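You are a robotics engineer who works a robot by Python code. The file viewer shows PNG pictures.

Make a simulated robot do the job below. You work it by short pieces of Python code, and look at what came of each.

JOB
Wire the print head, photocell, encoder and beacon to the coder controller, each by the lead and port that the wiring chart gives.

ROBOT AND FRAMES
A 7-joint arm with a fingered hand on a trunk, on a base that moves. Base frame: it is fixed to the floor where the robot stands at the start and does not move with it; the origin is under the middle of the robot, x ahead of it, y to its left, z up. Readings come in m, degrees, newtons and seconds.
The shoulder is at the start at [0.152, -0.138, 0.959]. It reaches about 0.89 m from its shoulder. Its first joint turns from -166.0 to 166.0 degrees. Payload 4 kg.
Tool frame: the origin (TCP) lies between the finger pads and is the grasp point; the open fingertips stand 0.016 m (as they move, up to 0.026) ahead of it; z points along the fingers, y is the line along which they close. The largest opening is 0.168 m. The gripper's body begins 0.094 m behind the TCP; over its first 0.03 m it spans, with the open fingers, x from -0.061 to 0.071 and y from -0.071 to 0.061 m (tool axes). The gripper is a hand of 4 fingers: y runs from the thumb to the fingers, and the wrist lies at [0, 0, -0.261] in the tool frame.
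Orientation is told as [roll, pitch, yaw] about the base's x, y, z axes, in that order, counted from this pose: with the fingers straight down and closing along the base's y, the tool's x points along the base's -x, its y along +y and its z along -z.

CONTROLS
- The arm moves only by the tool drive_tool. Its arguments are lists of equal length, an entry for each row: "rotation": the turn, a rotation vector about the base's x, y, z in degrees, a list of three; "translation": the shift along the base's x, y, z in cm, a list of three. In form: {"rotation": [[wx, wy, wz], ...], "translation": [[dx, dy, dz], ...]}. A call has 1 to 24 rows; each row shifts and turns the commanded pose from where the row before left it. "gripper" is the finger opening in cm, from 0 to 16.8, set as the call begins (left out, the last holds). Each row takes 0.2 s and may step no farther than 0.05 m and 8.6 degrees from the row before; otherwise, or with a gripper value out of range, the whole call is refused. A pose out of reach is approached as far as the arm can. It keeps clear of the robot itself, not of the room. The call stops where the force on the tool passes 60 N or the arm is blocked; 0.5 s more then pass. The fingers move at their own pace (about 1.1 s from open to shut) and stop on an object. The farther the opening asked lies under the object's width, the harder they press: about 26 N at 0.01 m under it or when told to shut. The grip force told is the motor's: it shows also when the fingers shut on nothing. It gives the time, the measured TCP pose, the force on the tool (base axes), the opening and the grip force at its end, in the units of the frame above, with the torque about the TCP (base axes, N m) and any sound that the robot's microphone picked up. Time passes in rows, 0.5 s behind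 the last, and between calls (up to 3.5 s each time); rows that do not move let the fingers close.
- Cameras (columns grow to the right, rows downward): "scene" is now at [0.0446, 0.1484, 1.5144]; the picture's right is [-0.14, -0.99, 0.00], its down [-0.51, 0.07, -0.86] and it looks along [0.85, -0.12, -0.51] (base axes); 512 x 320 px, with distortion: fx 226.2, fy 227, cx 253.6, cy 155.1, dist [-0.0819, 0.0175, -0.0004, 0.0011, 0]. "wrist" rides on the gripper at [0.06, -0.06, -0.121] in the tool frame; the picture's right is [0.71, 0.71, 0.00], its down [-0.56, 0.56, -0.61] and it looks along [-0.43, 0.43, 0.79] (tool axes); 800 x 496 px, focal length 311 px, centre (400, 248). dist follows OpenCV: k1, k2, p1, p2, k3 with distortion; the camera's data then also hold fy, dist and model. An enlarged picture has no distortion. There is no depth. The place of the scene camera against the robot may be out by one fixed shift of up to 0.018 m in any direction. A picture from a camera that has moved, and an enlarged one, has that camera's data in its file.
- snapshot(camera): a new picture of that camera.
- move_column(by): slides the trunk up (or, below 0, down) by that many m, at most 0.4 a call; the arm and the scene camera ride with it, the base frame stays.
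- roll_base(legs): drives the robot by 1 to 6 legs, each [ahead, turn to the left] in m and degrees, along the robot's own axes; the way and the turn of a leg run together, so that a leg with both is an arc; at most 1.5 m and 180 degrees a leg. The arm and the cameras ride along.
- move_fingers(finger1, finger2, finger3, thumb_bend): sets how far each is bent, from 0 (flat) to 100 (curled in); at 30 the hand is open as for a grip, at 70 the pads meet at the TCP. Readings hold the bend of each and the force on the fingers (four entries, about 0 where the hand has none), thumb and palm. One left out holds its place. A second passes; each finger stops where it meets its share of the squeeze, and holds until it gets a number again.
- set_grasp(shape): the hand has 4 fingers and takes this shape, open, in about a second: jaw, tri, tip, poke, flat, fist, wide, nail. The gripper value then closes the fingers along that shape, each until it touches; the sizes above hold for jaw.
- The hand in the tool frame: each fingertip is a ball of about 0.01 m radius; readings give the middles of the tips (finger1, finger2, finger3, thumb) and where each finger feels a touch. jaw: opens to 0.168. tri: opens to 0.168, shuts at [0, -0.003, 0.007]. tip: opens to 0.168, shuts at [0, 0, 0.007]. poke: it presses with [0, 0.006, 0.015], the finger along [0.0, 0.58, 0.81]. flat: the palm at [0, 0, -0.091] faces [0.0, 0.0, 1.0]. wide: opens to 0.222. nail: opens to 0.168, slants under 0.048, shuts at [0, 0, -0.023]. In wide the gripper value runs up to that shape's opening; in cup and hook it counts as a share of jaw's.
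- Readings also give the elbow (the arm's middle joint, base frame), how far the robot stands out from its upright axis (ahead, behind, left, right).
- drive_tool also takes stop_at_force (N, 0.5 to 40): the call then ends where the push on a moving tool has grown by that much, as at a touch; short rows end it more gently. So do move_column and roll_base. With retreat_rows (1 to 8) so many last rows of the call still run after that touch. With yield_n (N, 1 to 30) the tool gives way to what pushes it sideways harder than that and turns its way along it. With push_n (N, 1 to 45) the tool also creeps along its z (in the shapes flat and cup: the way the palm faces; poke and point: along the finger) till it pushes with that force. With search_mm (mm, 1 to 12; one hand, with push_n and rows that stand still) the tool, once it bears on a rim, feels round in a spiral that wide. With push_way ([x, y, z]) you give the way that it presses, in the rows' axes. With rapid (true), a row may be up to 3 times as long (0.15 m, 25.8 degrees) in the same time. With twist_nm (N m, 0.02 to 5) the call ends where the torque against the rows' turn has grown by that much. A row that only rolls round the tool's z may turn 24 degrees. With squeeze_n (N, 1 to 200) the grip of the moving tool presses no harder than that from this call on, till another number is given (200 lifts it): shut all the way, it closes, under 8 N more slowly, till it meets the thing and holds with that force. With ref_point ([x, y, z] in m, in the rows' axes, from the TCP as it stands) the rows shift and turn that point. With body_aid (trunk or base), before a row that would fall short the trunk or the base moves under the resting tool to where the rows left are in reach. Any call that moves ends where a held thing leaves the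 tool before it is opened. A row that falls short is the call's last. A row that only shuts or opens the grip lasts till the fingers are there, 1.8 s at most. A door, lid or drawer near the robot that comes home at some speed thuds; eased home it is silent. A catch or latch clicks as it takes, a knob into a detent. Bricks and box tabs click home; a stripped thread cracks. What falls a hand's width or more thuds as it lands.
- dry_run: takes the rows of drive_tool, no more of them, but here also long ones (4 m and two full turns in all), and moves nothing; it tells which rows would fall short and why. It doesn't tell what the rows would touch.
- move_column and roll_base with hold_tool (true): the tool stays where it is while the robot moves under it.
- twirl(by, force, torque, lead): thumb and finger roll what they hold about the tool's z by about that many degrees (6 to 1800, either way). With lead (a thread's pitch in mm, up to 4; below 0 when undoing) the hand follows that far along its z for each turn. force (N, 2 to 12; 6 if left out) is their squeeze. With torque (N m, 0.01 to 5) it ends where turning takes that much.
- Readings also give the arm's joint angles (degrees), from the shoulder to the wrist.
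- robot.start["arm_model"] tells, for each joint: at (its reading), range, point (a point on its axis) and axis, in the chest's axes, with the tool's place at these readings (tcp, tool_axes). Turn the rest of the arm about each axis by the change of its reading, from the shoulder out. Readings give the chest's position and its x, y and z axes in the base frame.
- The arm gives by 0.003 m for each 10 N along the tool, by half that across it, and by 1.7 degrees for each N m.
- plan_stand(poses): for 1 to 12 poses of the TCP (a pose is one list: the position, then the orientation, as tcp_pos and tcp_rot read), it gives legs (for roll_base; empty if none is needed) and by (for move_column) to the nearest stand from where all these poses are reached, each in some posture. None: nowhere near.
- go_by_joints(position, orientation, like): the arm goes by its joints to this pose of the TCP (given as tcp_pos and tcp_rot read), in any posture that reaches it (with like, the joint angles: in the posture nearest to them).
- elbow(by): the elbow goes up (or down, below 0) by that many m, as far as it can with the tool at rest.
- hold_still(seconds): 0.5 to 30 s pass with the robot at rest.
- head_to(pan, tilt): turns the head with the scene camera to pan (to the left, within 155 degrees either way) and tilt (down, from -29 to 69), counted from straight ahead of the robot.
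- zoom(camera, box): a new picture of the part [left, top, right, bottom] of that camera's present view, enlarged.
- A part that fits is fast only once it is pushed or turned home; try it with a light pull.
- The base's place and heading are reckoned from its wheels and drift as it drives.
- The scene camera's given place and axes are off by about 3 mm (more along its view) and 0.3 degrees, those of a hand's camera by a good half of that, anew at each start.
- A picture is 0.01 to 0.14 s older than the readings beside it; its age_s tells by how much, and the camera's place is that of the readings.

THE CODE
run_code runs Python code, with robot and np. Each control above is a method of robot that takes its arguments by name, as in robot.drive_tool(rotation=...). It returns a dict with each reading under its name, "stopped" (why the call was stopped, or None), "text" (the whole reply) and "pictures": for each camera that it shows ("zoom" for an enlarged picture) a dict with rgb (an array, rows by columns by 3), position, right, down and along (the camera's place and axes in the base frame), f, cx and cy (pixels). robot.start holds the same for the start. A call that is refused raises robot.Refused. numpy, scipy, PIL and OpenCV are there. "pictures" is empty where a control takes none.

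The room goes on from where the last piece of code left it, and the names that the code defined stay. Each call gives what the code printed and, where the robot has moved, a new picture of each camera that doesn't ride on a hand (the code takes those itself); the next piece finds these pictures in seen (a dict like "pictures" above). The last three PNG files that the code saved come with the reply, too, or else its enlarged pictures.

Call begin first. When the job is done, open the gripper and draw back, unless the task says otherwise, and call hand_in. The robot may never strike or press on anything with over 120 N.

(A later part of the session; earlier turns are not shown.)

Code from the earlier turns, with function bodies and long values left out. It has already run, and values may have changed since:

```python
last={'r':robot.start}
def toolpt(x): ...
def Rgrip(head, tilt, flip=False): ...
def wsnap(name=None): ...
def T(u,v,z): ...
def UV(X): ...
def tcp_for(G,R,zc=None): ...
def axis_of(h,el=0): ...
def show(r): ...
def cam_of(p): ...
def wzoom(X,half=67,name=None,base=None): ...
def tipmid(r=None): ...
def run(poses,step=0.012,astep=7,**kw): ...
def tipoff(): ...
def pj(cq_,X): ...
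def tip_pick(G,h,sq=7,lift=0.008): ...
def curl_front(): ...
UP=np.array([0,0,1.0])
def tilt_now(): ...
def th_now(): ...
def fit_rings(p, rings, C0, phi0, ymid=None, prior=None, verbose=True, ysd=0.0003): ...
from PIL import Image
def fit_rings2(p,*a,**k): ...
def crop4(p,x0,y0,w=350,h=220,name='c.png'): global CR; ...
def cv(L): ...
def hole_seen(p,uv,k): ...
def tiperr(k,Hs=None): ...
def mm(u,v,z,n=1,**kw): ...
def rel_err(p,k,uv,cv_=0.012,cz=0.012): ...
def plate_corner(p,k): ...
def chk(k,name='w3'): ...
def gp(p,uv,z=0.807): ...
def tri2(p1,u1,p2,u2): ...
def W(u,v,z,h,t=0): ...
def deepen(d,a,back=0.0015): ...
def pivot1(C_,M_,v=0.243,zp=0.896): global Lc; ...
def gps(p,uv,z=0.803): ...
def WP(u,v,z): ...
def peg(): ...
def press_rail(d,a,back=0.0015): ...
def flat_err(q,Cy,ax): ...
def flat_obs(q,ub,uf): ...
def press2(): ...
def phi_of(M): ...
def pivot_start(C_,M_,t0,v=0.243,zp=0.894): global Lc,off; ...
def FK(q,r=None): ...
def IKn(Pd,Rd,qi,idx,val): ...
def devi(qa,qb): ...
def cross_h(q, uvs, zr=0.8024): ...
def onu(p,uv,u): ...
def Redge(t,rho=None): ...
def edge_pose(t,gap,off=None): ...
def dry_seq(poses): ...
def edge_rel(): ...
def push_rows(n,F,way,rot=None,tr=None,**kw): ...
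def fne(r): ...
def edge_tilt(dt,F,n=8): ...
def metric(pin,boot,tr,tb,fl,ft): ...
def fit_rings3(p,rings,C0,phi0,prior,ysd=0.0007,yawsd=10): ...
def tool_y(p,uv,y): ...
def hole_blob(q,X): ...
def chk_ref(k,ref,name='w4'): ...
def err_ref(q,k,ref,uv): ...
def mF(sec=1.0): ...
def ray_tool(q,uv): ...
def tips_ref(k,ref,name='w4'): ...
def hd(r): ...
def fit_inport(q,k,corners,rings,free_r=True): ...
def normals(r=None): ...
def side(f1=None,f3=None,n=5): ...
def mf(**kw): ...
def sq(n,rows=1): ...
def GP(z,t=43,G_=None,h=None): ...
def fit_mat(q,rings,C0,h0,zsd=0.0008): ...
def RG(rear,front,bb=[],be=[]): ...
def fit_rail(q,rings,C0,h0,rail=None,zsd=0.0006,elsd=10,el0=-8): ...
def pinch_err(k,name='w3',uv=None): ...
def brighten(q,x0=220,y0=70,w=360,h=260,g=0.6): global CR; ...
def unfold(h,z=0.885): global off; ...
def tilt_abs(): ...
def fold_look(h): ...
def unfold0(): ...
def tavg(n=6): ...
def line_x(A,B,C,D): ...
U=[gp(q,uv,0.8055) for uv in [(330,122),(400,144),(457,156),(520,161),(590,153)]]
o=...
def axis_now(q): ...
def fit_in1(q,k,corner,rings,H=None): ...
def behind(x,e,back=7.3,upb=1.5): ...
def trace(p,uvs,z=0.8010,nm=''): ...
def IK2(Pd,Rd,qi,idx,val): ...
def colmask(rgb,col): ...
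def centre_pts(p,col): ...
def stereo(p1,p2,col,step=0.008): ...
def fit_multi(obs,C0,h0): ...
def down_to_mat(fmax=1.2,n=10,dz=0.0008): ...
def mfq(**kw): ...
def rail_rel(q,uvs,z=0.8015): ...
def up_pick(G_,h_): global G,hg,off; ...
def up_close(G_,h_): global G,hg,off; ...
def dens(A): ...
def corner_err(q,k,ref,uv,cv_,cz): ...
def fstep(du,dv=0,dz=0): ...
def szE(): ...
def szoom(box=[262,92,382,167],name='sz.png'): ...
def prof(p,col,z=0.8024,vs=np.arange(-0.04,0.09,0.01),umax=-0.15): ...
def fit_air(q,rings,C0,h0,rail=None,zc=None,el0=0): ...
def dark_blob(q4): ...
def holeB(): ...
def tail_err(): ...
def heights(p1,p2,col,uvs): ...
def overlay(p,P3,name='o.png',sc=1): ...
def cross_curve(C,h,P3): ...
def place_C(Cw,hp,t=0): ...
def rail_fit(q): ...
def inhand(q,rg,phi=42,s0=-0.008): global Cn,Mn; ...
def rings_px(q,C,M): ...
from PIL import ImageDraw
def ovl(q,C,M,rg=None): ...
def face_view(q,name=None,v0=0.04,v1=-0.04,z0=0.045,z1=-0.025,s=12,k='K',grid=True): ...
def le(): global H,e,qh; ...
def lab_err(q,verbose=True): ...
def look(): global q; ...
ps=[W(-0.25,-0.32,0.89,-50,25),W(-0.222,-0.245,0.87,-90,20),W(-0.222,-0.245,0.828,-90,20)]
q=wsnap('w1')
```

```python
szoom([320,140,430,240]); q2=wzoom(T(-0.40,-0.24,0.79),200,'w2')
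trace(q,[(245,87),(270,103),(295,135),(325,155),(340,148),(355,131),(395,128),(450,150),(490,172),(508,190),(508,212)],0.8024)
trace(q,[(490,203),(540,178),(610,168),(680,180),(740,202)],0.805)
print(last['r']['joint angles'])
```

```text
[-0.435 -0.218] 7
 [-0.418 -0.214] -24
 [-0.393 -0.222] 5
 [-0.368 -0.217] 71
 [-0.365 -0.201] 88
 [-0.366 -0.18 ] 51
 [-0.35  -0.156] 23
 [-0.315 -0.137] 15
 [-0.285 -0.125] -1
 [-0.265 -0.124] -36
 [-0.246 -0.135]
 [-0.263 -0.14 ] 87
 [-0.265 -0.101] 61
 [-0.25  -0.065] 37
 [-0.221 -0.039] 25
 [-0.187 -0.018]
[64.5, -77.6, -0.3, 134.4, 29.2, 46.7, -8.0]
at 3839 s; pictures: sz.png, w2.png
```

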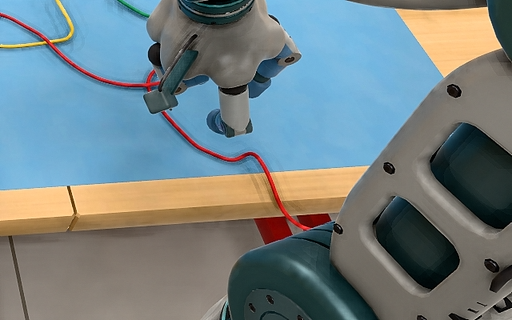

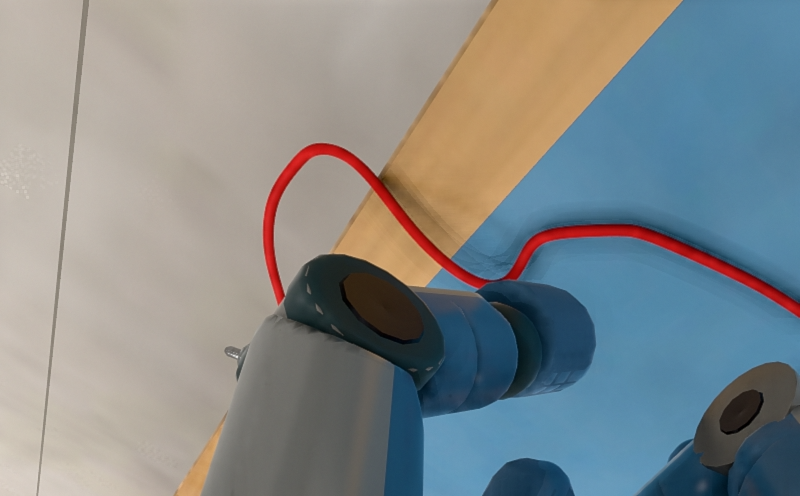

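```python
mm(20,-30,10,5)
pa=wsnap('w1')
ps=[W(-0.34,-0.26,0.90,-75,15)]
dry_seq(ps); run(ps,step=0.015,astep=5)
pb=wsnap('w2'); print(last['r']['joint angles'])
```

```text
F uvz [-0.4  0.9 -0.8] gf 0.2 ff [0.0, 0.1, 0.0, 0.0, 0.0, 0.0] None []
every row is in reach
fingertips at the last pose, as now bent (base frame): [[0.553, -0.392, 0.963], [0.577, -0.379, 0.9], [0.56, -0.42, 0.911], [0.526, -0.392, 0.901]]
[80.1, -61.9, 1.5, 125.1, 16.0, 42.5, -49.6]
at 3842 s; pictures: scene, w1.png, w2.png
```

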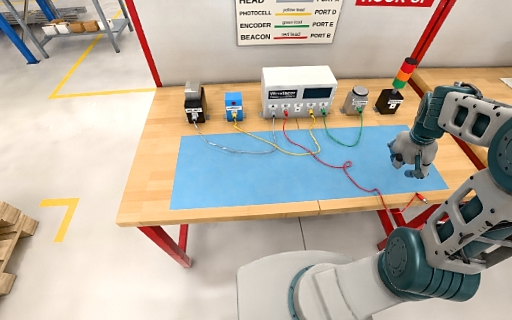

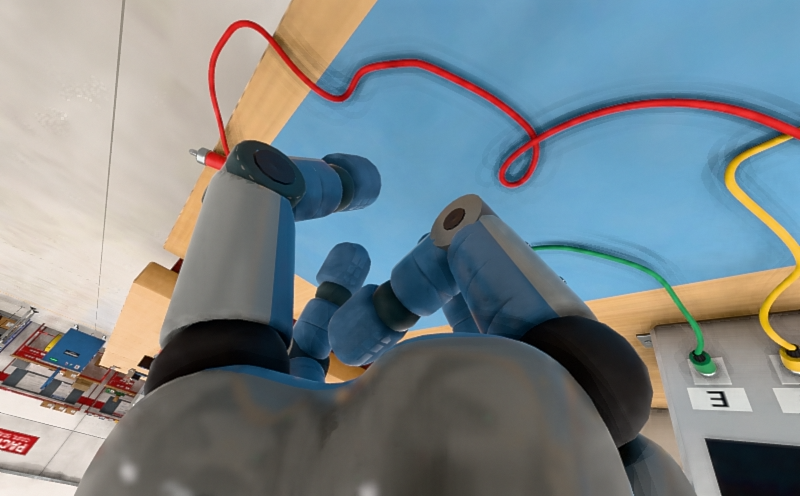

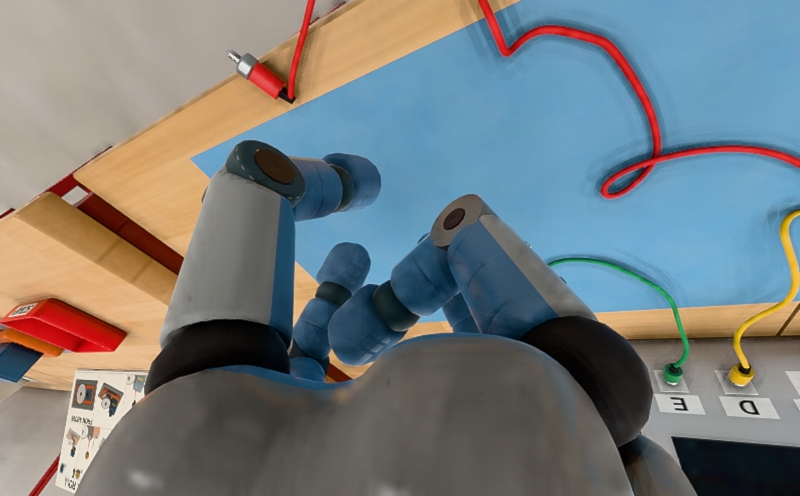

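```python
X=gp(pb,(265,80),0.806); print(UV(X),UV(gp(pb,(230,53),0.806)))
q=wzoom(X,90,'w1',base=pb)
trace(pb,[(0,220),(110,147),(240,73),(350,5)],0.799)
trace(pb,[(192,158),(300,105),(515,3)],0.80)
```

```text
[-0.40774845 -0.35128346  0.806     ] [-0.42975411 -0.36190658  0.806     ]
 [-0.415 -0.899] 85
 [-0.42  -0.556] 83
 [-0.418 -0.371] 85
 [-0.418 -0.276]
 [-0.382 -0.478] 85
 [-0.383 -0.343] 84
 [-0.384 -0.192]
at 3842 s; pictures: w1.png
```

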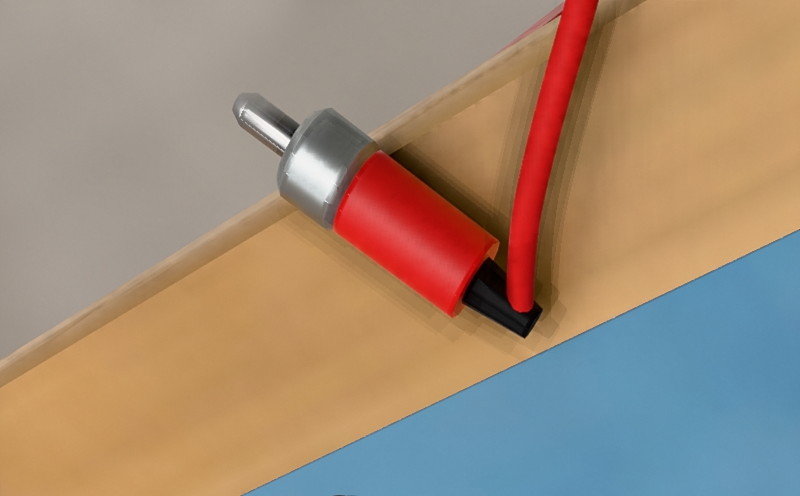

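```python
ZB=0.8058
Cb=gp(q,(418,234),ZB); tipn=gp(q,(240,100),ZB); be=gp(q,(533,322),ZB)
a=(tipn-be); print('len',np.linalg.norm(a)); a/=np.linalg.norm(a); h=np.degrees(np.arctan2(a[1],a[0])); b=np.cross(UP,a); print(UV(Cb),h,(tipn-Cb)@a,(be-Cb)@a)
for uv in [(520,303),(522,230),(530,180),(545,120),(562,60),(580,0)]:
    X=gp(q,uv,0.806)-Cb; print('cable s %.1f lat %.1f'%(X@a*1e3,X@b*1e3))
for uv in [(280,205),(385,148),(520,70)]:
    X=gp(q,uv,0.799)-Cb; print('edge s %.1f lat %.1f'%(X@a*1e3,X@b*1e3))
g=UV(Cb)
dry_seq([W(-0.36,-0.32,0.90,-110,5),W(g[0],g[1],0.89,h,0),W(g[0],g[1],0.81,h,0),W(-0.33,-0.36,0.82,-90,0),W(-0.28,-0.33,0.82,-30,0),W(-0.22,-0.25,0.82,12,0)])
```

```text
len 0.04744566589255919
[-0.40639034 -0.34988902  0.8058    ] -159.14595956859677 0.0278147755178346 -0.019630890374724593
cable s -16.8 lat -1.4
cable s -12.7 lat -12.3
cable s -10.9 lat -20.0
cable s -9.5 lat -29.2
cable s -8.3 lat -38.0
cable s -7.4 lat -46.4
edge s 21.1 lat 16.7
edge s 10.0 lat -4.1
edge s -2.6 lat -28.8
every row is in reach
fingertips at the last pose, as now bent (base frame): [[0.695, -0.381, 0.878], [0.667, -0.36, 0.819], [0.709, -0.378, 0.82], [0.678, -0.411, 0.82]]
at 3842 s; pictures: scene
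```

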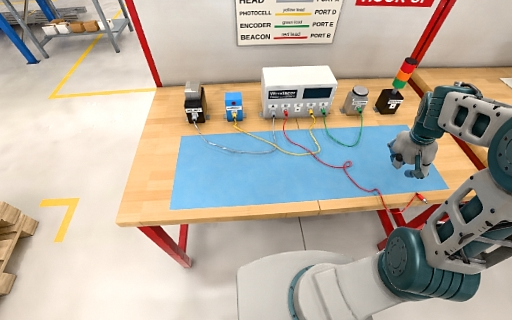

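```python
run([W(-0.36,-0.32,0.91,-110,5),W(g[0],g[1],0.90,h,0)],step=0.015,astep=7)
sq(200); mf(finger2=58,thumb_bend=58); side(f3=10); unfold0()
off=tipoff(); print(off,last['r']['fingertips'])
G=Cb+a*0.002; Ru=Rgrip(h,0)
run([(tcp_for(G,Ru,0.845),Ru)],step=0.012)
q=wzoom(Cb,110,'w1')
```

```text
[100.0, 57.0, 57.0, 57.0] [0.0, 0.0372, 0.0068] [-0.0009, -0.037, 0.0054] [0.0, 0.0, 0.1, 0.1, 0.0, 0.0] None F [-0.3, 0.1, 0.4]
[100.0, 57.0, 10.0, 57.0] [[-0.0229, -0.0005, -0.0524], [0.0, 0.0372, 0.0068], [-0.119, 0.0003, -0.0091], [-0.0009, -0.037, 0.0054]] [0.0, 0.0, 0.1, 0.0, 0.0, 0.1] None
[100.0, 57.0, 10.0, 57.0] [0.0, 0.0372, 0.0068] [-0.0009, -0.037, 0.0054] [0.0, 0.0, 0.0, 0.0, 0.1, 0.0] None F [0.1, -0.7, 0.5]
[10.0, 57.0, 10.0, 57.0] [[0.1196, -0.0002, -0.0085], [0.0, 0.0372, 0.0068], [-0.119, 0.0003, -0.0091], [-0.0009, -0.037, 0.0054]] [0.0, 0.1, 0.0, 0.0, 0.0, 0.0] None
[5.0, 65.0, 4.0, 65.0] [-0.1, -0.3, -158.9] [83.0, -35.6, 12.0, 109.5, 0.3, 58.6, 16.5]
[ 5.00e-05 -6.00e-04  6.25e-03] [[0.1235, 0.0001, -0.0117], [0.0, 0.0199, 0.0063], [-0.1236, -0.0004, -0.0132], [0.0001, -0.0211, 0.0062]]
at 3863 s; pictures: scene, w1.png
```

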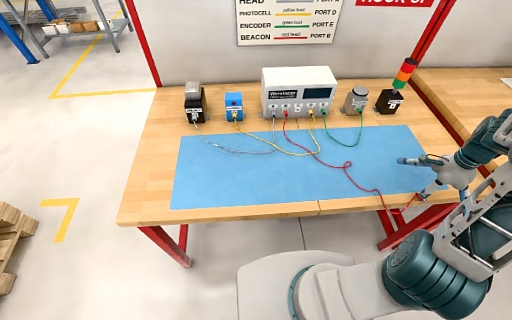

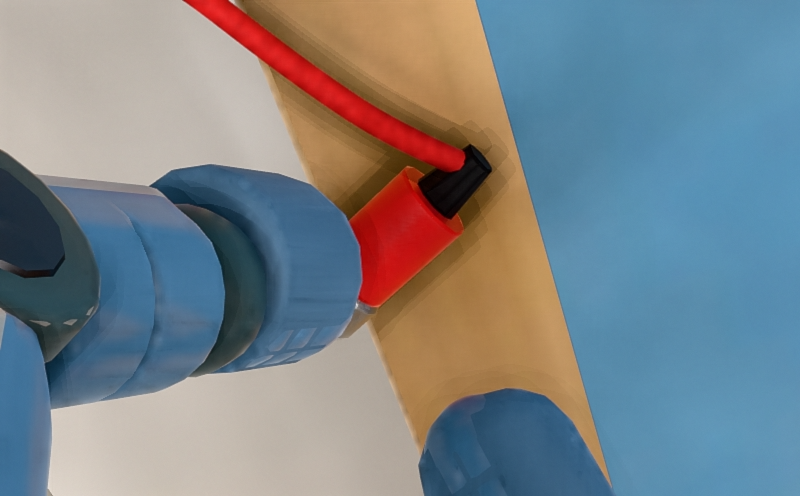

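```python
for nm,uv in [('boot end',(478,160)),('rear',(434,200)),('rear L',(462,229)),('rear R',(408,168)),('front L',(372,308))]:
    X=gp(q,uv,ZB)-Cb; print(nm,'s %.1f lat %.1f'%(X@a*1e3,X@b*1e3))
for uv in [(455,160),(400,135),(350,108),(280,60),(210,5)]:
    for z in (0.802,0.806,0.810):
        X=gp(q,uv,z)-Cb; print('(%.1f,%.1f)'%(X@a*1e3,X@b*1e3),end=' ')
    print()
for uv in [(265,80),(320,210),(420,450)]:
    X=gp(q,uv,0.799)-Cb; print('edge s %.1f lat %.1f'%(X@a*1e3,X@b*1e3))
print((tipmid()-Cb)@np.c_[a,b,UP])
```

```text
boot end s -17.9 lat 0.5
rear s -8.1 lat 0.4
rear L s -7.8 lat 7.4
rear R s -9.0 lat -6.5
front L s 13.5 lat 7.3
(-14.3,-0.9) (-15.3,-2.2) (-16.4,-3.6) 
(-10.9,-10.2) (-12.0,-11.4) (-13.1,-12.5) 
(-8.4,-19.0) (-9.6,-19.9) (-10.8,-20.9) 
(-6.3,-31.9) (-7.5,-32.5) (-8.7,-33.2) 
(-5.0,-44.7) (-6.3,-45.1) (-7.5,-45.4) 
edge s -1.3 lat -31.0
edge s 8.9 lat -9.7
edge s 32.9 lat 39.3
[ 0.00138158 -0.00035559  0.04145021]
at 3863 s; pictures: none, as the robot has not moved
```

```python
G=Cb+a*0.0045+b*0.0003
ok=tip_pick(G,h,5,lift=0.005); print(ok)
q=wzoom(tipmid(),110,'w1')
```

```text
t 3865.1 pos [0.4717, -0.4719, 0.8214] rot [0.0, 0.2, -159.3] F [0.0, 1.2, 0.4] M [-0.01, 0.03, 0.04] w 0.0222 gf 0.0 stop None
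t 3866.8 pos [0.4714, -0.4705, 0.8176] rot [0.1, 0.2, -159.3] F [-0.4, 0.4, 1.5] M [0.02, 0.02, -0.02] w 0.0204 gf 0.0 stop stopped in row 6: the force on the tool changed by as much as was asked; the commanded pose now lies on the row's line, as far along as the tool got
tips [ 0.4715 -0.4702  0.8105] err [0.1 0.6]
 b 68.0 68.0 tips [0.014, 0.0078] [-0.0129, 0.0061] ff 6.4 5.2 touch [[-0.0009, 0.008, 0.0104], [-0.0004, -0.0054, 0.0083]] F [0.0, -0.4, 0.7] z 0.8177
[ 0.47190202 -0.47071122  0.81075206]
t 3869.1 pos [0.4721, -0.4724, 0.8222] rot [0.1, 0.2, -159.3] F [-0.2, -0.4, -0.3] M [-0.03, 0.03, -0.01] w 0.0079 gf 5.2 stop None
 b 68.0 68.0 tips [0.014, 0.0078] [-0.0129, 0.0074] ff 4.6 4.7 touch [[0.0, 0.0076, 0.008], [0.0001, -0.0062, 0.0092]] F [-0.2, -0.4, -0.3] z 0.8222
True
at 3869 s; pictures: scene, w1.png
```

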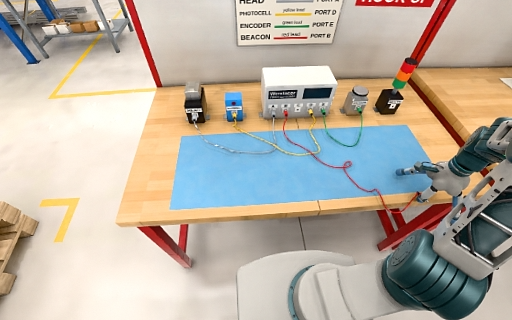

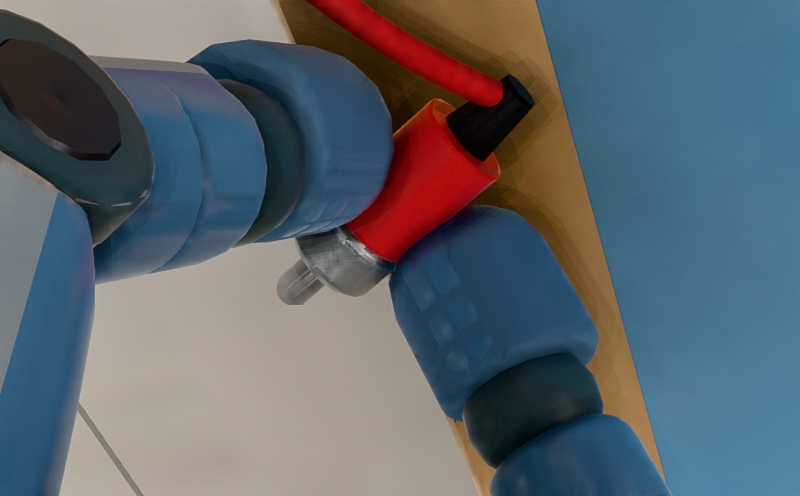

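```python
off=tipoff()
ps=[W(-0.385,-0.348,0.820,-155,0),W(-0.33,-0.34,0.820,-125,0)]
run(ps,step=0.006,astep=3); show(last['r'])
ff=last['r']['finger forces']
if min(ff[1],ff[4])>1.5:
    run([W(-0.27,-0.31,0.820,-65,0)],step=0.008,astep=4); show(last['r'])
q=wzoom(tipmid(),110,'w1'); p_=wsnap('w2')
```

```text
b 68.0 68.0 tips [0.014, 0.0078] [-0.0129, 0.0074] ff 4.7 4.7 touch [[-0.0001, 0.0069, 0.0088], [0.0005, -0.0059, 0.0089]] F [0.2, -0.2, -0.1] z 0.8287
 b 68.0 68.0 tips [0.014, 0.0078] [-0.0137, 0.0071] ff 5.1 5.0 touch [[-0.0004, 0.0073, 0.009], [-0.0001, -0.007, 0.0091]] F [-0.4, -0.2, -0.5] z 0.8253
at 3876 s; pictures: scene, w1.png, w2.png
```

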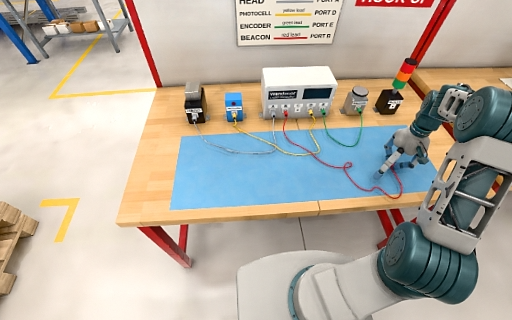

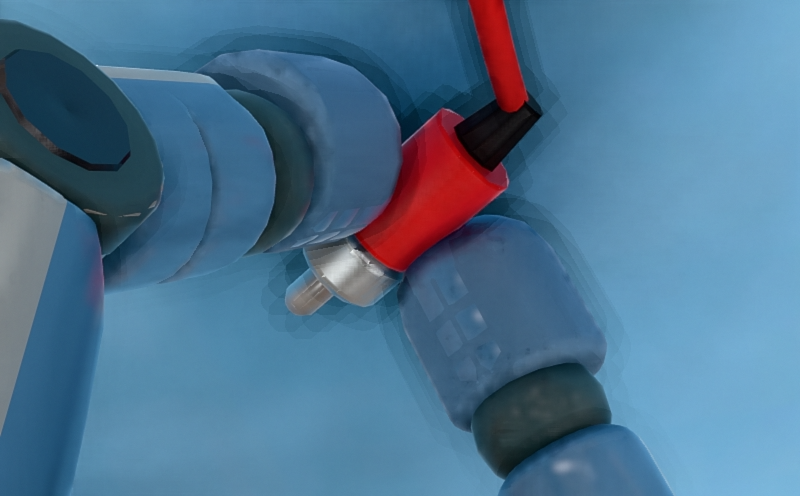

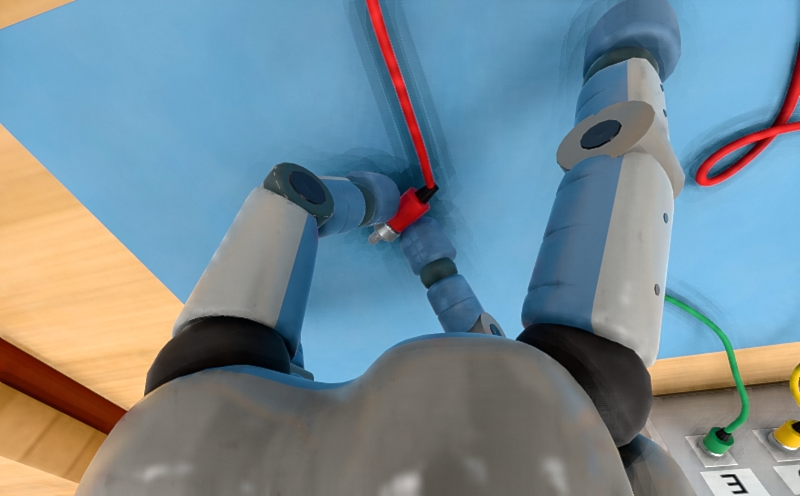

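```python
ps=[W(-0.255,-0.28,0.821,-15,0),W(-0.25,-0.24,0.821,22,0)]
dry_seq(ps+[W(-0.21,-0.21,0.825,12,0),W(-0.166,-0.197,0.815,12,0)])
run(ps,step=0.008,astep=4); show(last['r'])
q=wzoom(tipmid(),110,'w1'); p_=wsnap('w2')
```

```text
every row is in reach
fingertips at the last pose, as now bent (base frame): [[0.626, -0.364, 0.823], [0.727, -0.328, 0.817], [0.834, -0.32, 0.823], [0.733, -0.356, 0.817]]
 b 68.0 68.0 tips [0.014, 0.0078] [-0.0131, 0.0064] ff 5.1 5.1 touch [[0.0, 0.0067, 0.0086], [-0.0006, -0.0064, 0.0092]] F [0.9, 0.4, -0.4] z 0.8318
at 3881 s; pictures: scene, w1.png, w2.png
```

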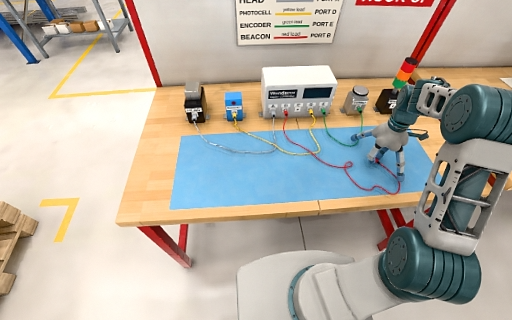

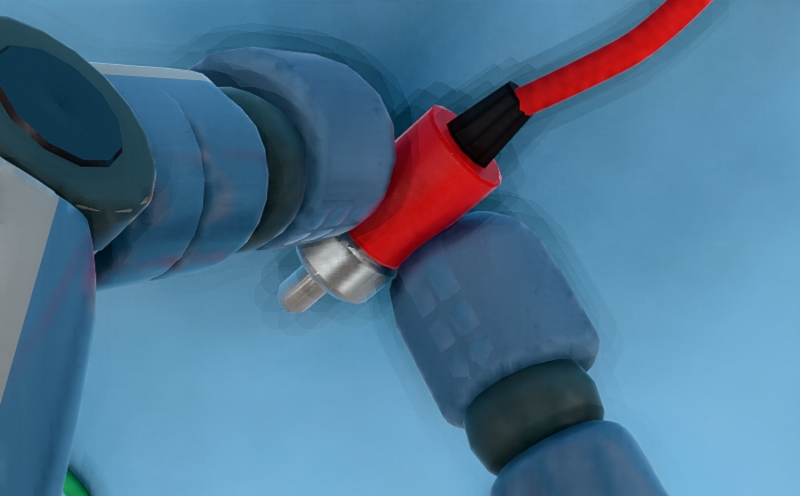

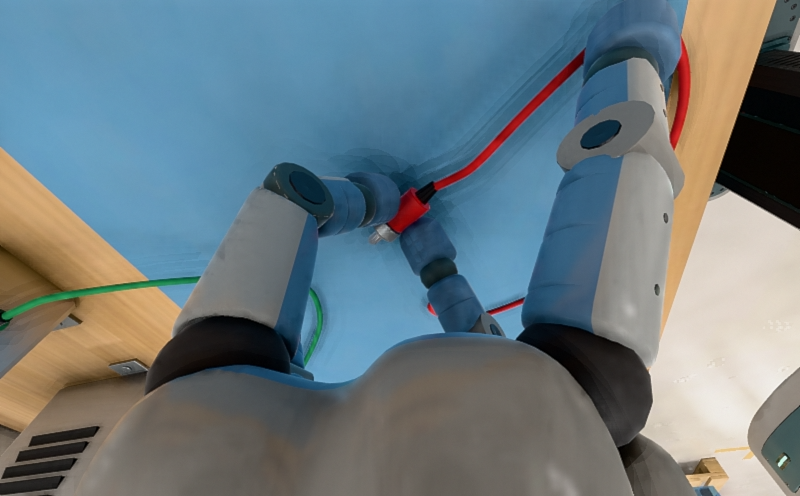

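```python
run([W(-0.205,-0.207,0.824,12,0)],step=0.006,astep=3); show(last['r'])
p_=wsnap(); qg=wzoom(T(-0.175,-0.197,0.803),150,'w2',base=p_)
q=wzoom(tipmid(),67,'w1',base=p_)
Gp=centre_pts(qg,'green'); G3=np.array([gp(qg,uv,0.8024) for uv in Gp]); U=np.array([UV(x) for x in G3]); o=np.argsort(U[:,1]); print(U[o][::max(1,len(o)//15),:2].round(4))
```

```text
b 68.0 68.0 tips [0.014, 0.0078] [-0.0131, 0.0064] ff 5.0 5.1 touch [[-0.0009, 0.0071, 0.0086], [-0.0005, -0.0058, 0.0088]] F [-1.0, -0.5, 0.5] z 0.8311
Traceback (most recent call last):
  File "code937", line 4, in <module>
    Gp=centre_pts(qg,'green'); G3=np.array([gp(qg,uv,0.8024) for uv in Gp]); U=np.array([UV(x) for x in G3]); o=np.argsort(U[:,1]); print(U[o][::max(1,len(o)//15),:2].round(4))
  File "code572", line 10, in centre_pts
    rid=m&(d>=1.5)&(((ds>=np.roll(ds,1,0))&(ds>=np.roll(ds,-1,0))&(ds-0.5*(np.roll(ds,2,0)+np.roll(ds,-2,0))>0.5))|((ds>=np.roll(ds,1,1))&(ds>=np.roll(ds,-1,1))&(ds-0.5*(np.roll(ds,2,1)+np.roll(ds,-2,1))>0.5)))
        ~^^~~~~~~~
TypeError: unsupported operand type(s) for &: 'NoneType' and 'bool'
at 3883 s; pictures: scene, w2.png, w1.png
```

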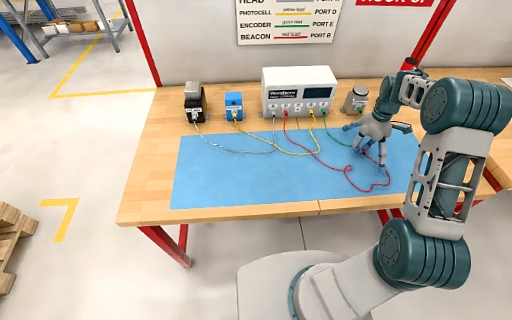

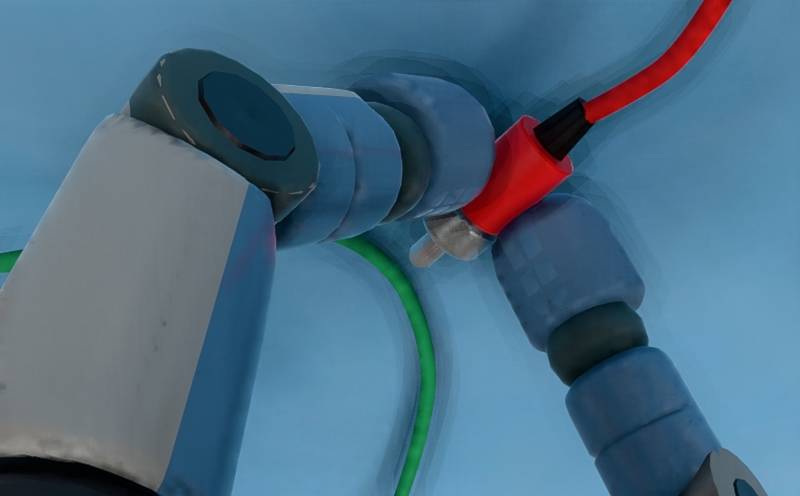

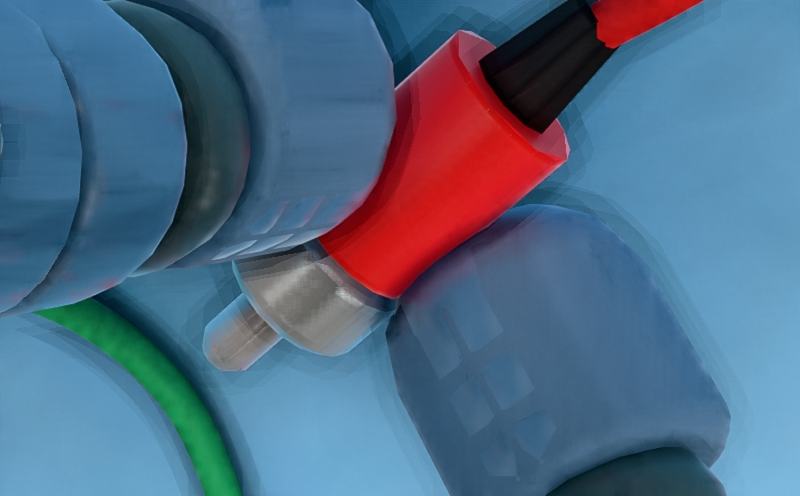

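```python
GA=trace(qg,[(345,240),(375,257),(400,282),(418,320),(428,365),(426,410),(415,455),(402,492)],0.8024)
rgu=RG([(458,32),(462,65),(490,105),(525,140),(560,162),(569,148),(560,125),(475,33)],[(320,242),(340,268),(370,290),(395,298)],[(480,62),(495,95),(520,118),(542,132)],[(590,5),(600,35),(615,48)])
Cw,hp,el=fit_air(q,rgu,tipmid()-UP*0.003,12)
P,R=q['tcp']; CT=R.T@(Cw-P); hoff=hp-np.degrees(np.arctan2(-R[1,0],-R[0,0])); print(CT,hoff,UV(Cw))
```

```text
 [-0.163 -0.2  ] 110
 [-0.166 -0.193] 92
 [-0.167 -0.184] 74
 [-0.165 -0.172] 63
 [-0.16  -0.157] 52
 [-0.151 -0.143] 45
 [-0.138 -0.128] 41
 [-0.126 -0.115]
rms 2.4 [ 0.6873 -0.3457  0.8189] head -1.5 el 31.1 tips s 5.7 lat 0.6 up 1.6
[0.00421949 0.00085024 0.01141162] -13.519670926310457 [-0.2076921  -0.20735926  0.81890456]
at 3883 s; pictures: none, as the robot has not moved
```

```python
def ovw(q,C,a,name='o.png',sc=1.8):
    im=Image.fromarray(q['rgb']).resize((int(800*sc),int(496*sc)),Image.LANCZOS); d=ImageDraw.Draw(im); tt=np.linspace(0,2*np.pi,37)
    b=np.cross(UP,a); b/=np.linalg.norm(b); cc=np.cross(a,b)
    for s,rad in [(-0.010,0.007),(0.010,0.0068),(-0.010,0.004),(-0.020,0.0029),(0.017,0.0068),(0.026,0.0025)]:
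        uv=pj(cam_of(q),C+a*s+rad*(np.outer(np.cos(tt),b)+np.outer(np.sin(tt),cc))); d.line([tuple(x*sc) for x in uv],fill=(255,255,0),width=1)
    im.save(name)
rgu2=rgu+[(0.026,0.0025,[(204,340),(205,356),(220,370),(243,371)])]
Cw,hp,el=fit_air(q,rgu2,tipmid()-UP*0.003,12); ovw(q,Cw,axis_of(hp,el))
```

```text
rms 4.0 [ 0.6882 -0.3443  0.8162] head 11.2 el 4.8 tips s 3.5 lat -1.5 up 6.7
at 3883 s; pictures: o.png
```

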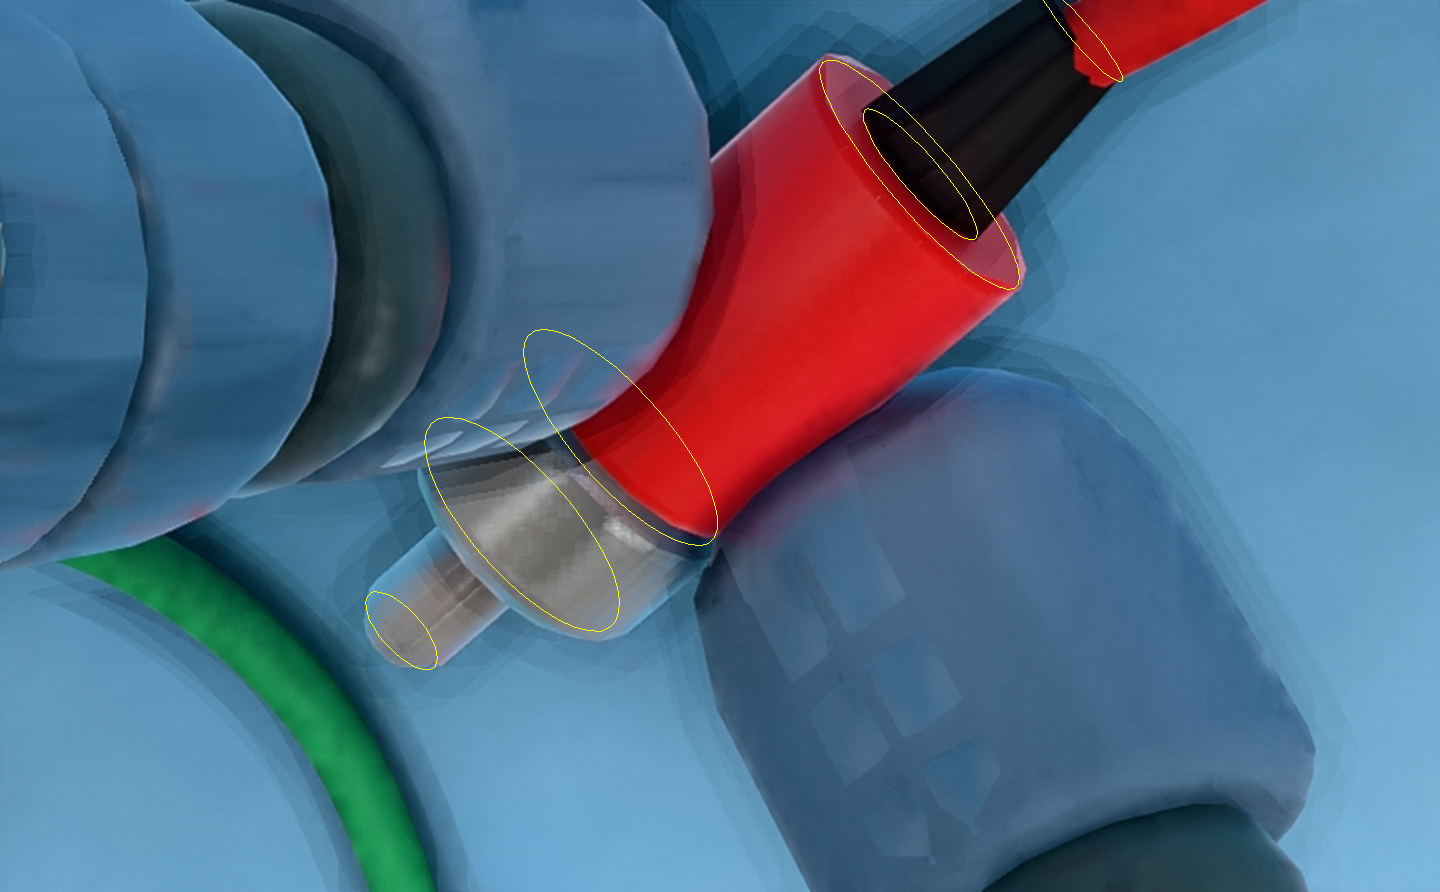

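```python
CT=np.array([0.0047,0.0005,0.0105]); hoff=-0.8
tgt=T(-0.1665,-0.1965,0.82)
run([place_C(tgt,12)],step=0.005,astep=3)
run([place_C(T(-0.1665,-0.1965,0.8135),12)],step=0.002); show(last['r'])
q=wzoom(tipmid(),90,'w1'); print(UV(toolpt(CT)))
```

```text
b 68.0 68.0 tips [0.014, 0.0078] [-0.0131, 0.0064] ff 5.1 4.9 touch [[-0.0004, 0.0069, 0.0091], [-0.0006, -0.0064, 0.0088]] F [-0.7, -0.3, -0.2] z 0.8243
[-0.16582044 -0.19639283  0.81380654]
at 3887 s; pictures: scene, w1.png
```

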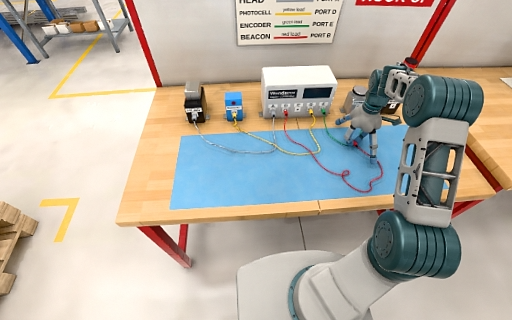

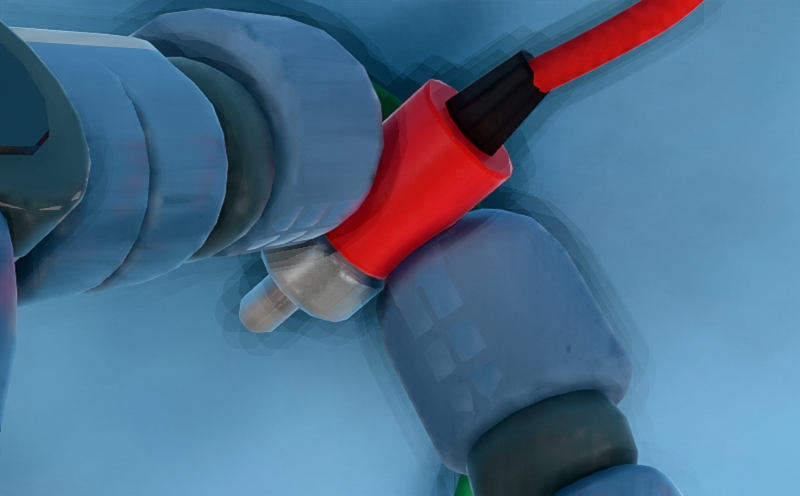

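```python
for i in range(4):
    fstep(0,0,-0.9); r=last['r']
    F=np.array(r.get('mean force') or r['force'])
    if F[2]>0.8: break
print(UV(toolpt(CT)))
def gstep(w):
    r=robot.drive_tool(rotation=[[0,0,0]]*2,translation=[[0,0,0]]*2,gripper=w); last['r']=r; hd(r); show(r)
for w in (1.0,1.4,1.8,2.2): gstep(w)
q=wzoom(tipmid(),90,'w1')
```

```text
u -161.1 F [-0.3  0.4 -0.5] [0.1, 5.1, 0.0, 0.1, 5.0, 0.0] [0.014, -0.0131] None
u -161.6 F [ 0.2 -0.2  0.1] [0.0, 5.1, 0.0, 0.0, 4.9, 0.1] [0.014, -0.0131] None
u -159.9 F [ 0.4 -0.1  0.8] [0.0, 5.5, 0.1, 0.0, 5.3, 0.0] [0.014, -0.0131] None
u -160.5 F [ 0.4 -0.9  2.2] [0.0, 6.3, 0.1, 0.0, 6.4, 0.1] [0.014, -0.0131] None
[-0.16484739 -0.19602041  0.81020574]
 b 68.0 68.0 tips [0.0146, 0.0063] [-0.0144, 0.0071] ff 1.4 1.5 touch [[0.0003, 0.0062, 0.009], [0.0, -0.0067, 0.0096]] F [0.8, 0.0, 2.4] z 0.8214
 b 67.0 66.0 tips [0.016, 0.0064] [-0.0156, 0.0054] ff 0.2 0.1 touch [] F [-0.4, 0.3, 0.3] z 0.8211
 b 67.0 65.0 tips [0.0165, 0.0061] [-0.0173, 0.0056] ff 0.0 0.0 touch [] F [0.2, 0.9, 0.9] z 0.821
 b 64.0 65.0 tips [0.0206, 0.0054] [-0.0212, 0.0077] ff 0.0 0.1 touch [] F [-0.3, -0.3, 1.6] z 0.8213
at 3895 s; pictures: scene, w1.png
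```

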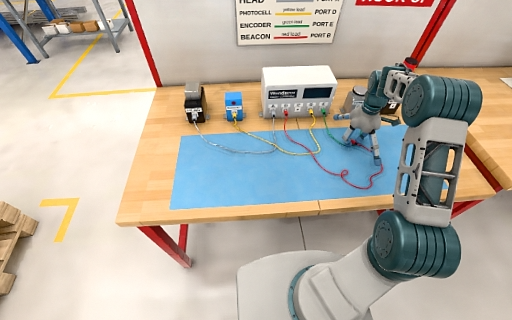

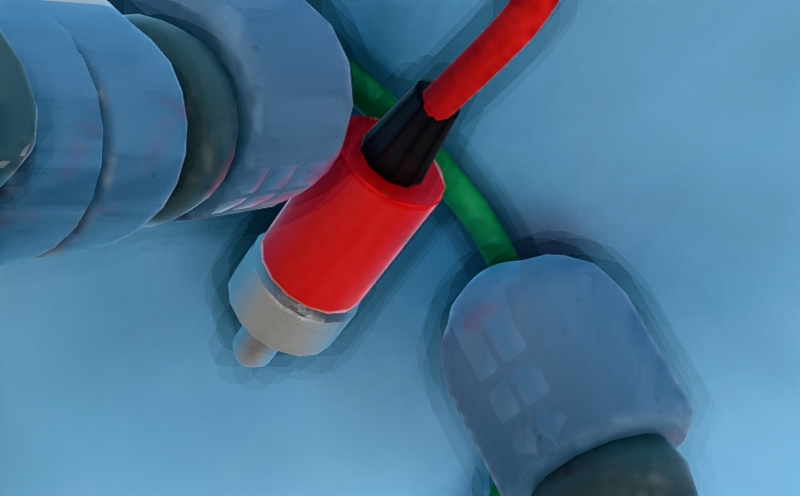

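```python
rgu=RG([(352,116),(342,150),(355,175),(390,203),(428,208),(443,197),(442,172)],[(265,236),(262,255),(275,285),(305,307),(340,313),(357,303)],[(362,148),(372,170),(395,185),(420,183)],[(422,82),(424,108),(438,121),(457,112)])+[(0.017,0.0068,[(229,285),(235,315),(260,340),(300,356)]),(0.026,0.0025,[(234,346),(238,362),(255,368),(268,362)])]
Cw,hp,el=fit_rail(q,rgu,T(-0.160,-0.198,0.810),15,rail=[(365,88),(497,245)],el0=-14); ovw(q,Cw,axis_of(hp,el)); print(UV(Cw))
trace(q,[(355,80),(385,103),(455,185),(500,250)],0.8024)
```

```text
rms 2.6 [ 0.7409 -0.3378  0.8091] head 27.2 el -7.0
tips s -4.9 lat 3.5 up 5.3
rail crosses at s -10.7 angle 68, axis z there 0.8104
[-0.15517769 -0.194197    0.8090595 ]
 [-0.162 -0.207] 108
 [-0.164 -0.203] 96
 [-0.167 -0.189] 90
 [-0.168 -0.178]
at 3895 s; pictures: o.png
```

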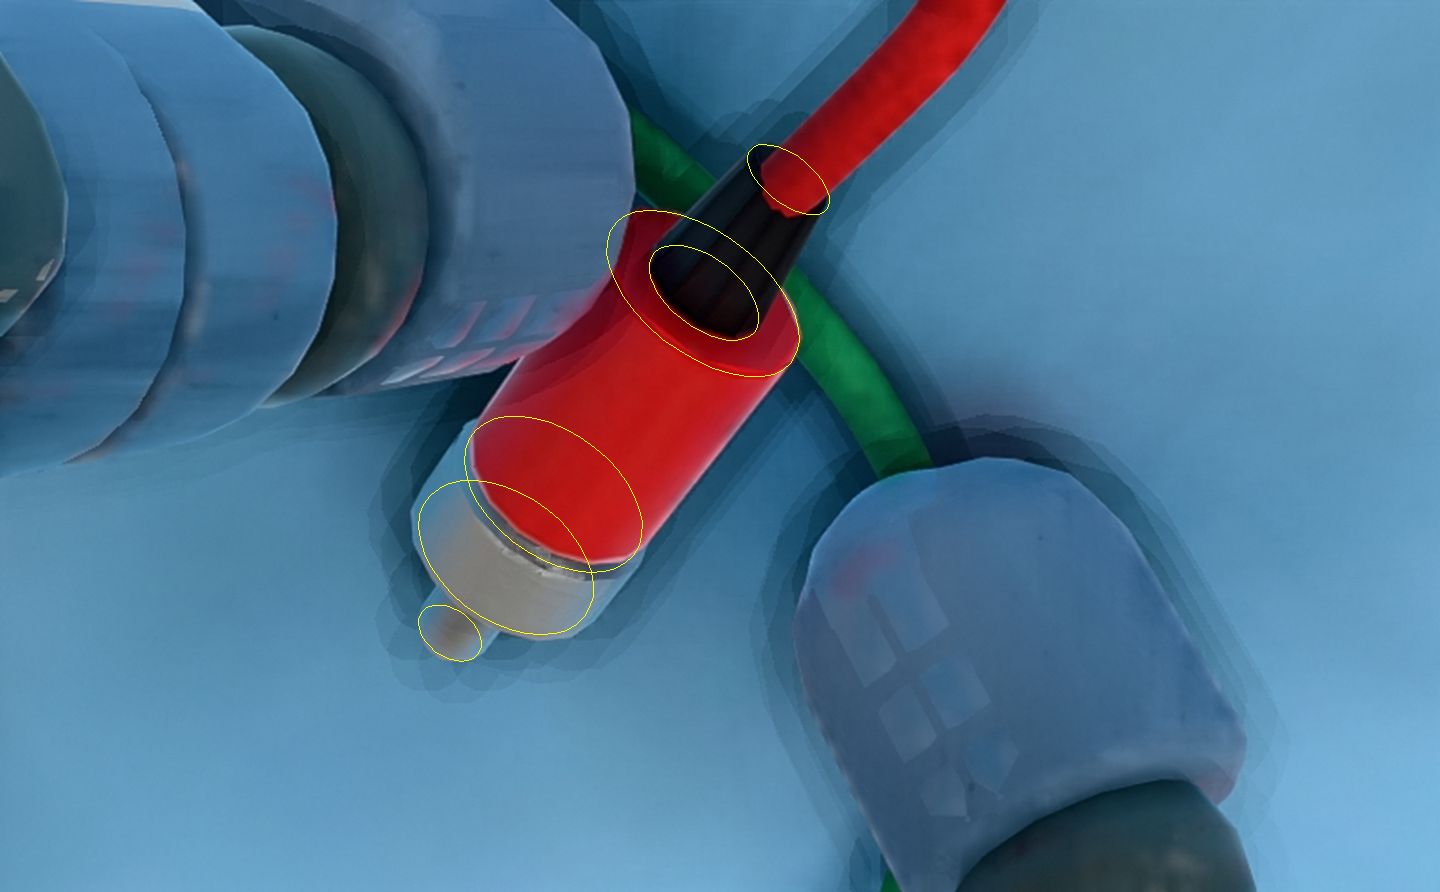

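```python
gstep(3.0)
mm(0,0,18,4)
q=wzoom(Cw,110,'w1')
```

```text
b 63.0 62.0 tips [0.0238, 0.0067] [-0.0256, 0.0054] ff 0.1 0.0 touch [] F [-0.2, -0.4, 0.6] z 0.82
F uvz [ 0.7 -0.   1.2] gf 0.1 ff [0.1, 0.0, 0.0, 0.0, 0.0, 0.0] stopped in row 2: the held thing left the tool; the commanded pose is now the measured one []
at 3897 s; pictures: scene, w1.png
```

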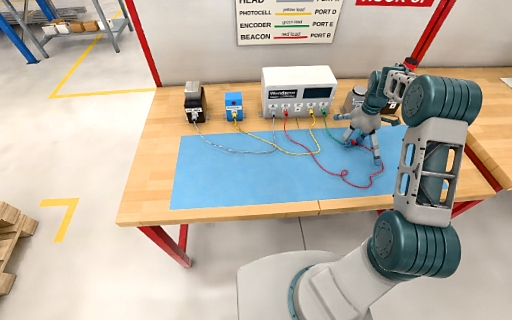

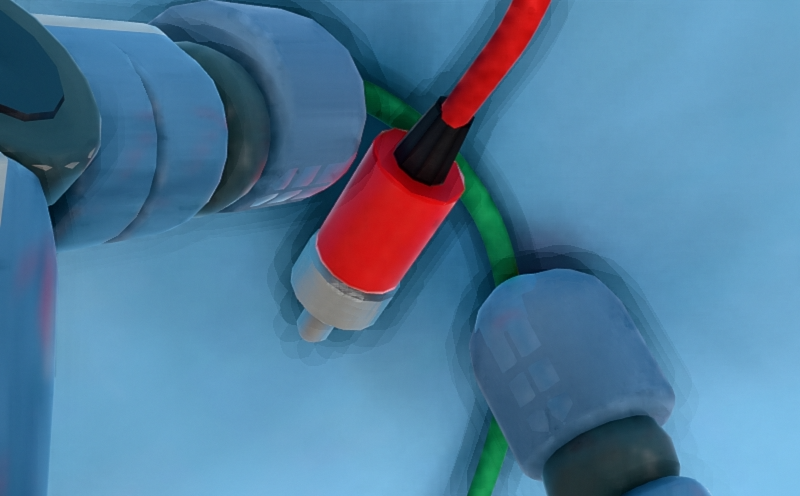

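```python
rgu=RG([(385,130),(374,143),(378,165),(405,190),(440,203),(460,198),(464,180),(457,163)],[(319,234),(317,252),(330,275),(355,290),(382,293),(398,286)],[(395,153),(402,170),(420,183),(443,182)],[(442,98),(441,115),(455,128),(472,120)])+[(0.017,0.0068,[(291,275),(296,298),(318,320),(350,330)]),(0.026,0.0025,[(298,323),(301,337),(314,343),(326,338)])]
Cw,hp,el=fit_rail(q,rgu,Cw,27,rail=[(385,103),(487,215)],el0=-8); print(UV(Cw))
trace(q,[(365,97),(385,104),(412,122),(468,185),(490,220),(505,265)],0.8024)
gstep(2.1)
G=Cw+axis_of(hp)*0.003
ok=tip_pick(G,hp,4,lift=0.004); print(ok)
q=wzoom(tipmid(),90,'w1')
```

```text
rms 2.1 [ 0.7411 -0.3403  0.8093] head 29.7 el -6.1
tips s -3.1 lat 4.3 up 5.1
rail crosses at s -9.7 angle 68, axis z there 0.8103
[-0.15477829 -0.19665115  0.80925162]
 [-0.159 -0.211] 127
 [-0.161 -0.209] 112
 [-0.163 -0.205] 97
 [-0.166 -0.192] 88
 [-0.166 -0.186] 76
 [-0.165 -0.177]
 b 68.0 65.0 tips [0.0157, 0.0043] [-0.0169, 0.0054] ff 0.1 0.1 touch [] F [0.8, 0.1, -0.4] z 0.8201
STOP stopped in row 3: the held thing left the tool; the commanded pose is now the me
t 3900.2 pos [0.7439, -0.3387, 0.823] rot [-0.3, 0.1, 18.4] F [-0.1, 0.2, -0.5] M [0.02, -0.01, 0.0] w 0.0203 gf 0.0 stop None
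t 3902.5 pos [0.7436, -0.3385, 0.8172] rot [-0.3, 0.0, 18.4] F [0.2, 0.4, 1.4] M [0.02, 0.01, 0.0] w 0.0203 gf 0.1 stop stopped in row 8: the force on the tool changed by as much as was asked; the commanded pose now lies on the row's line, as far along as the tool got
tips [ 0.7429 -0.339   0.8107] err [-0.8  0.2]
 b 67.0 68.0 tips [0.015, 0.006] [-0.0135, 0.0062] ff 8.3 5.6 touch [[0.0003, 0.0117, 0.0113], [-0.0002, -0.0071, 0.0086]] F [-0.3, 0.9, 5.2] z 0.818
[ 0.74488357 -0.33878179  0.81189616]
t 3904.9 pos [0.7443, -0.3392, 0.8198] rot [-0.3, 0.0, 18.4] F [-0.5, -0.2, -1.0] M [0.01, 0.0, -0.01] w 0.0106 gf 3.7 stop None
 b 67.0 68.0 tips [0.015, 0.006] [-0.0135, 0.0062] ff 4.1 4.3 touch [[-0.0005, 0.009, 0.0084], [0.0002, -0.0045, 0.0085]] F [-0.5, -0.2, -1.0] z 0.8198
True
at 3905 s; pictures: scene, w1.png
```

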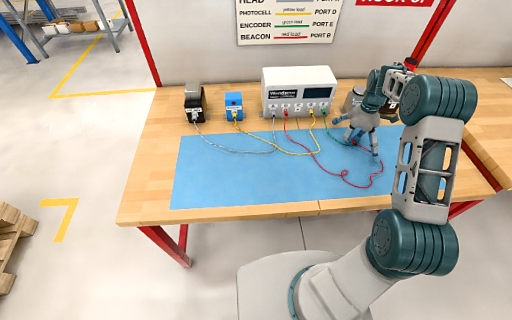

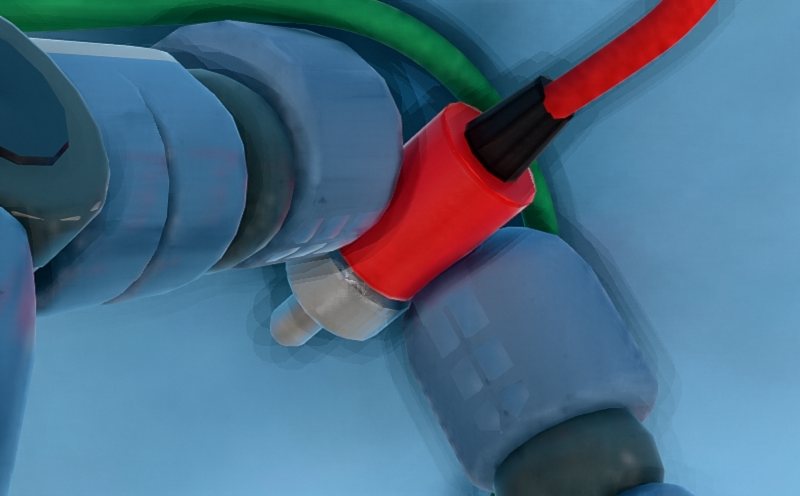

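```python
rgu=RG([(450,104),(441,125),(455,155),(490,187),(525,207),(535,196),(530,170),(465,103)],[(340,251),(360,277),(390,297),(410,299)],[(467,128),(472,150),(490,170),(508,181)],[(541,76),(545,100),(557,117),(572,115)])+[(0.017,0.0068,[(287,265),(293,295),(325,327),(360,341)]),(0.026,0.0025,[(271,322),(273,338),(288,347),(303,343)])]
Cw,hp,el=fit_air(q,rgu,tipmid()-UP*0.003,18,zc=tipmid()[2]-0.003); print(UV(Cw))
P,R=q['tcp']; CT=R.T@(Cw-P); hoff=hp-np.degrees(np.arctan2(-R[1,0],-R[0,0])); print(CT,hoff)
GA=trace(q,[(100,15),(250,12),(360,12),(420,42),(480,92),(535,190),(543,225)],0.8024)
```

```text
rms 3.1 [ 0.7405 -0.3368  0.8103] head 21.5 el -3.5 tips s 3.2 lat -1.6 up 4.6
[-0.15566871 -0.1932595   0.81031448]
[0.00371879 0.00216901 0.01045314] 3.0894799089604277
 [-0.129 -0.225] 155
 [-0.144 -0.219] 154
 [-0.156 -0.215] 125
 [-0.161 -0.209] 112
 [-0.165 -0.201] 92
 [-0.167 -0.186] 78
 [-0.166 -0.181]
at 3905 s; pictures: none, as the robot has not moved
```

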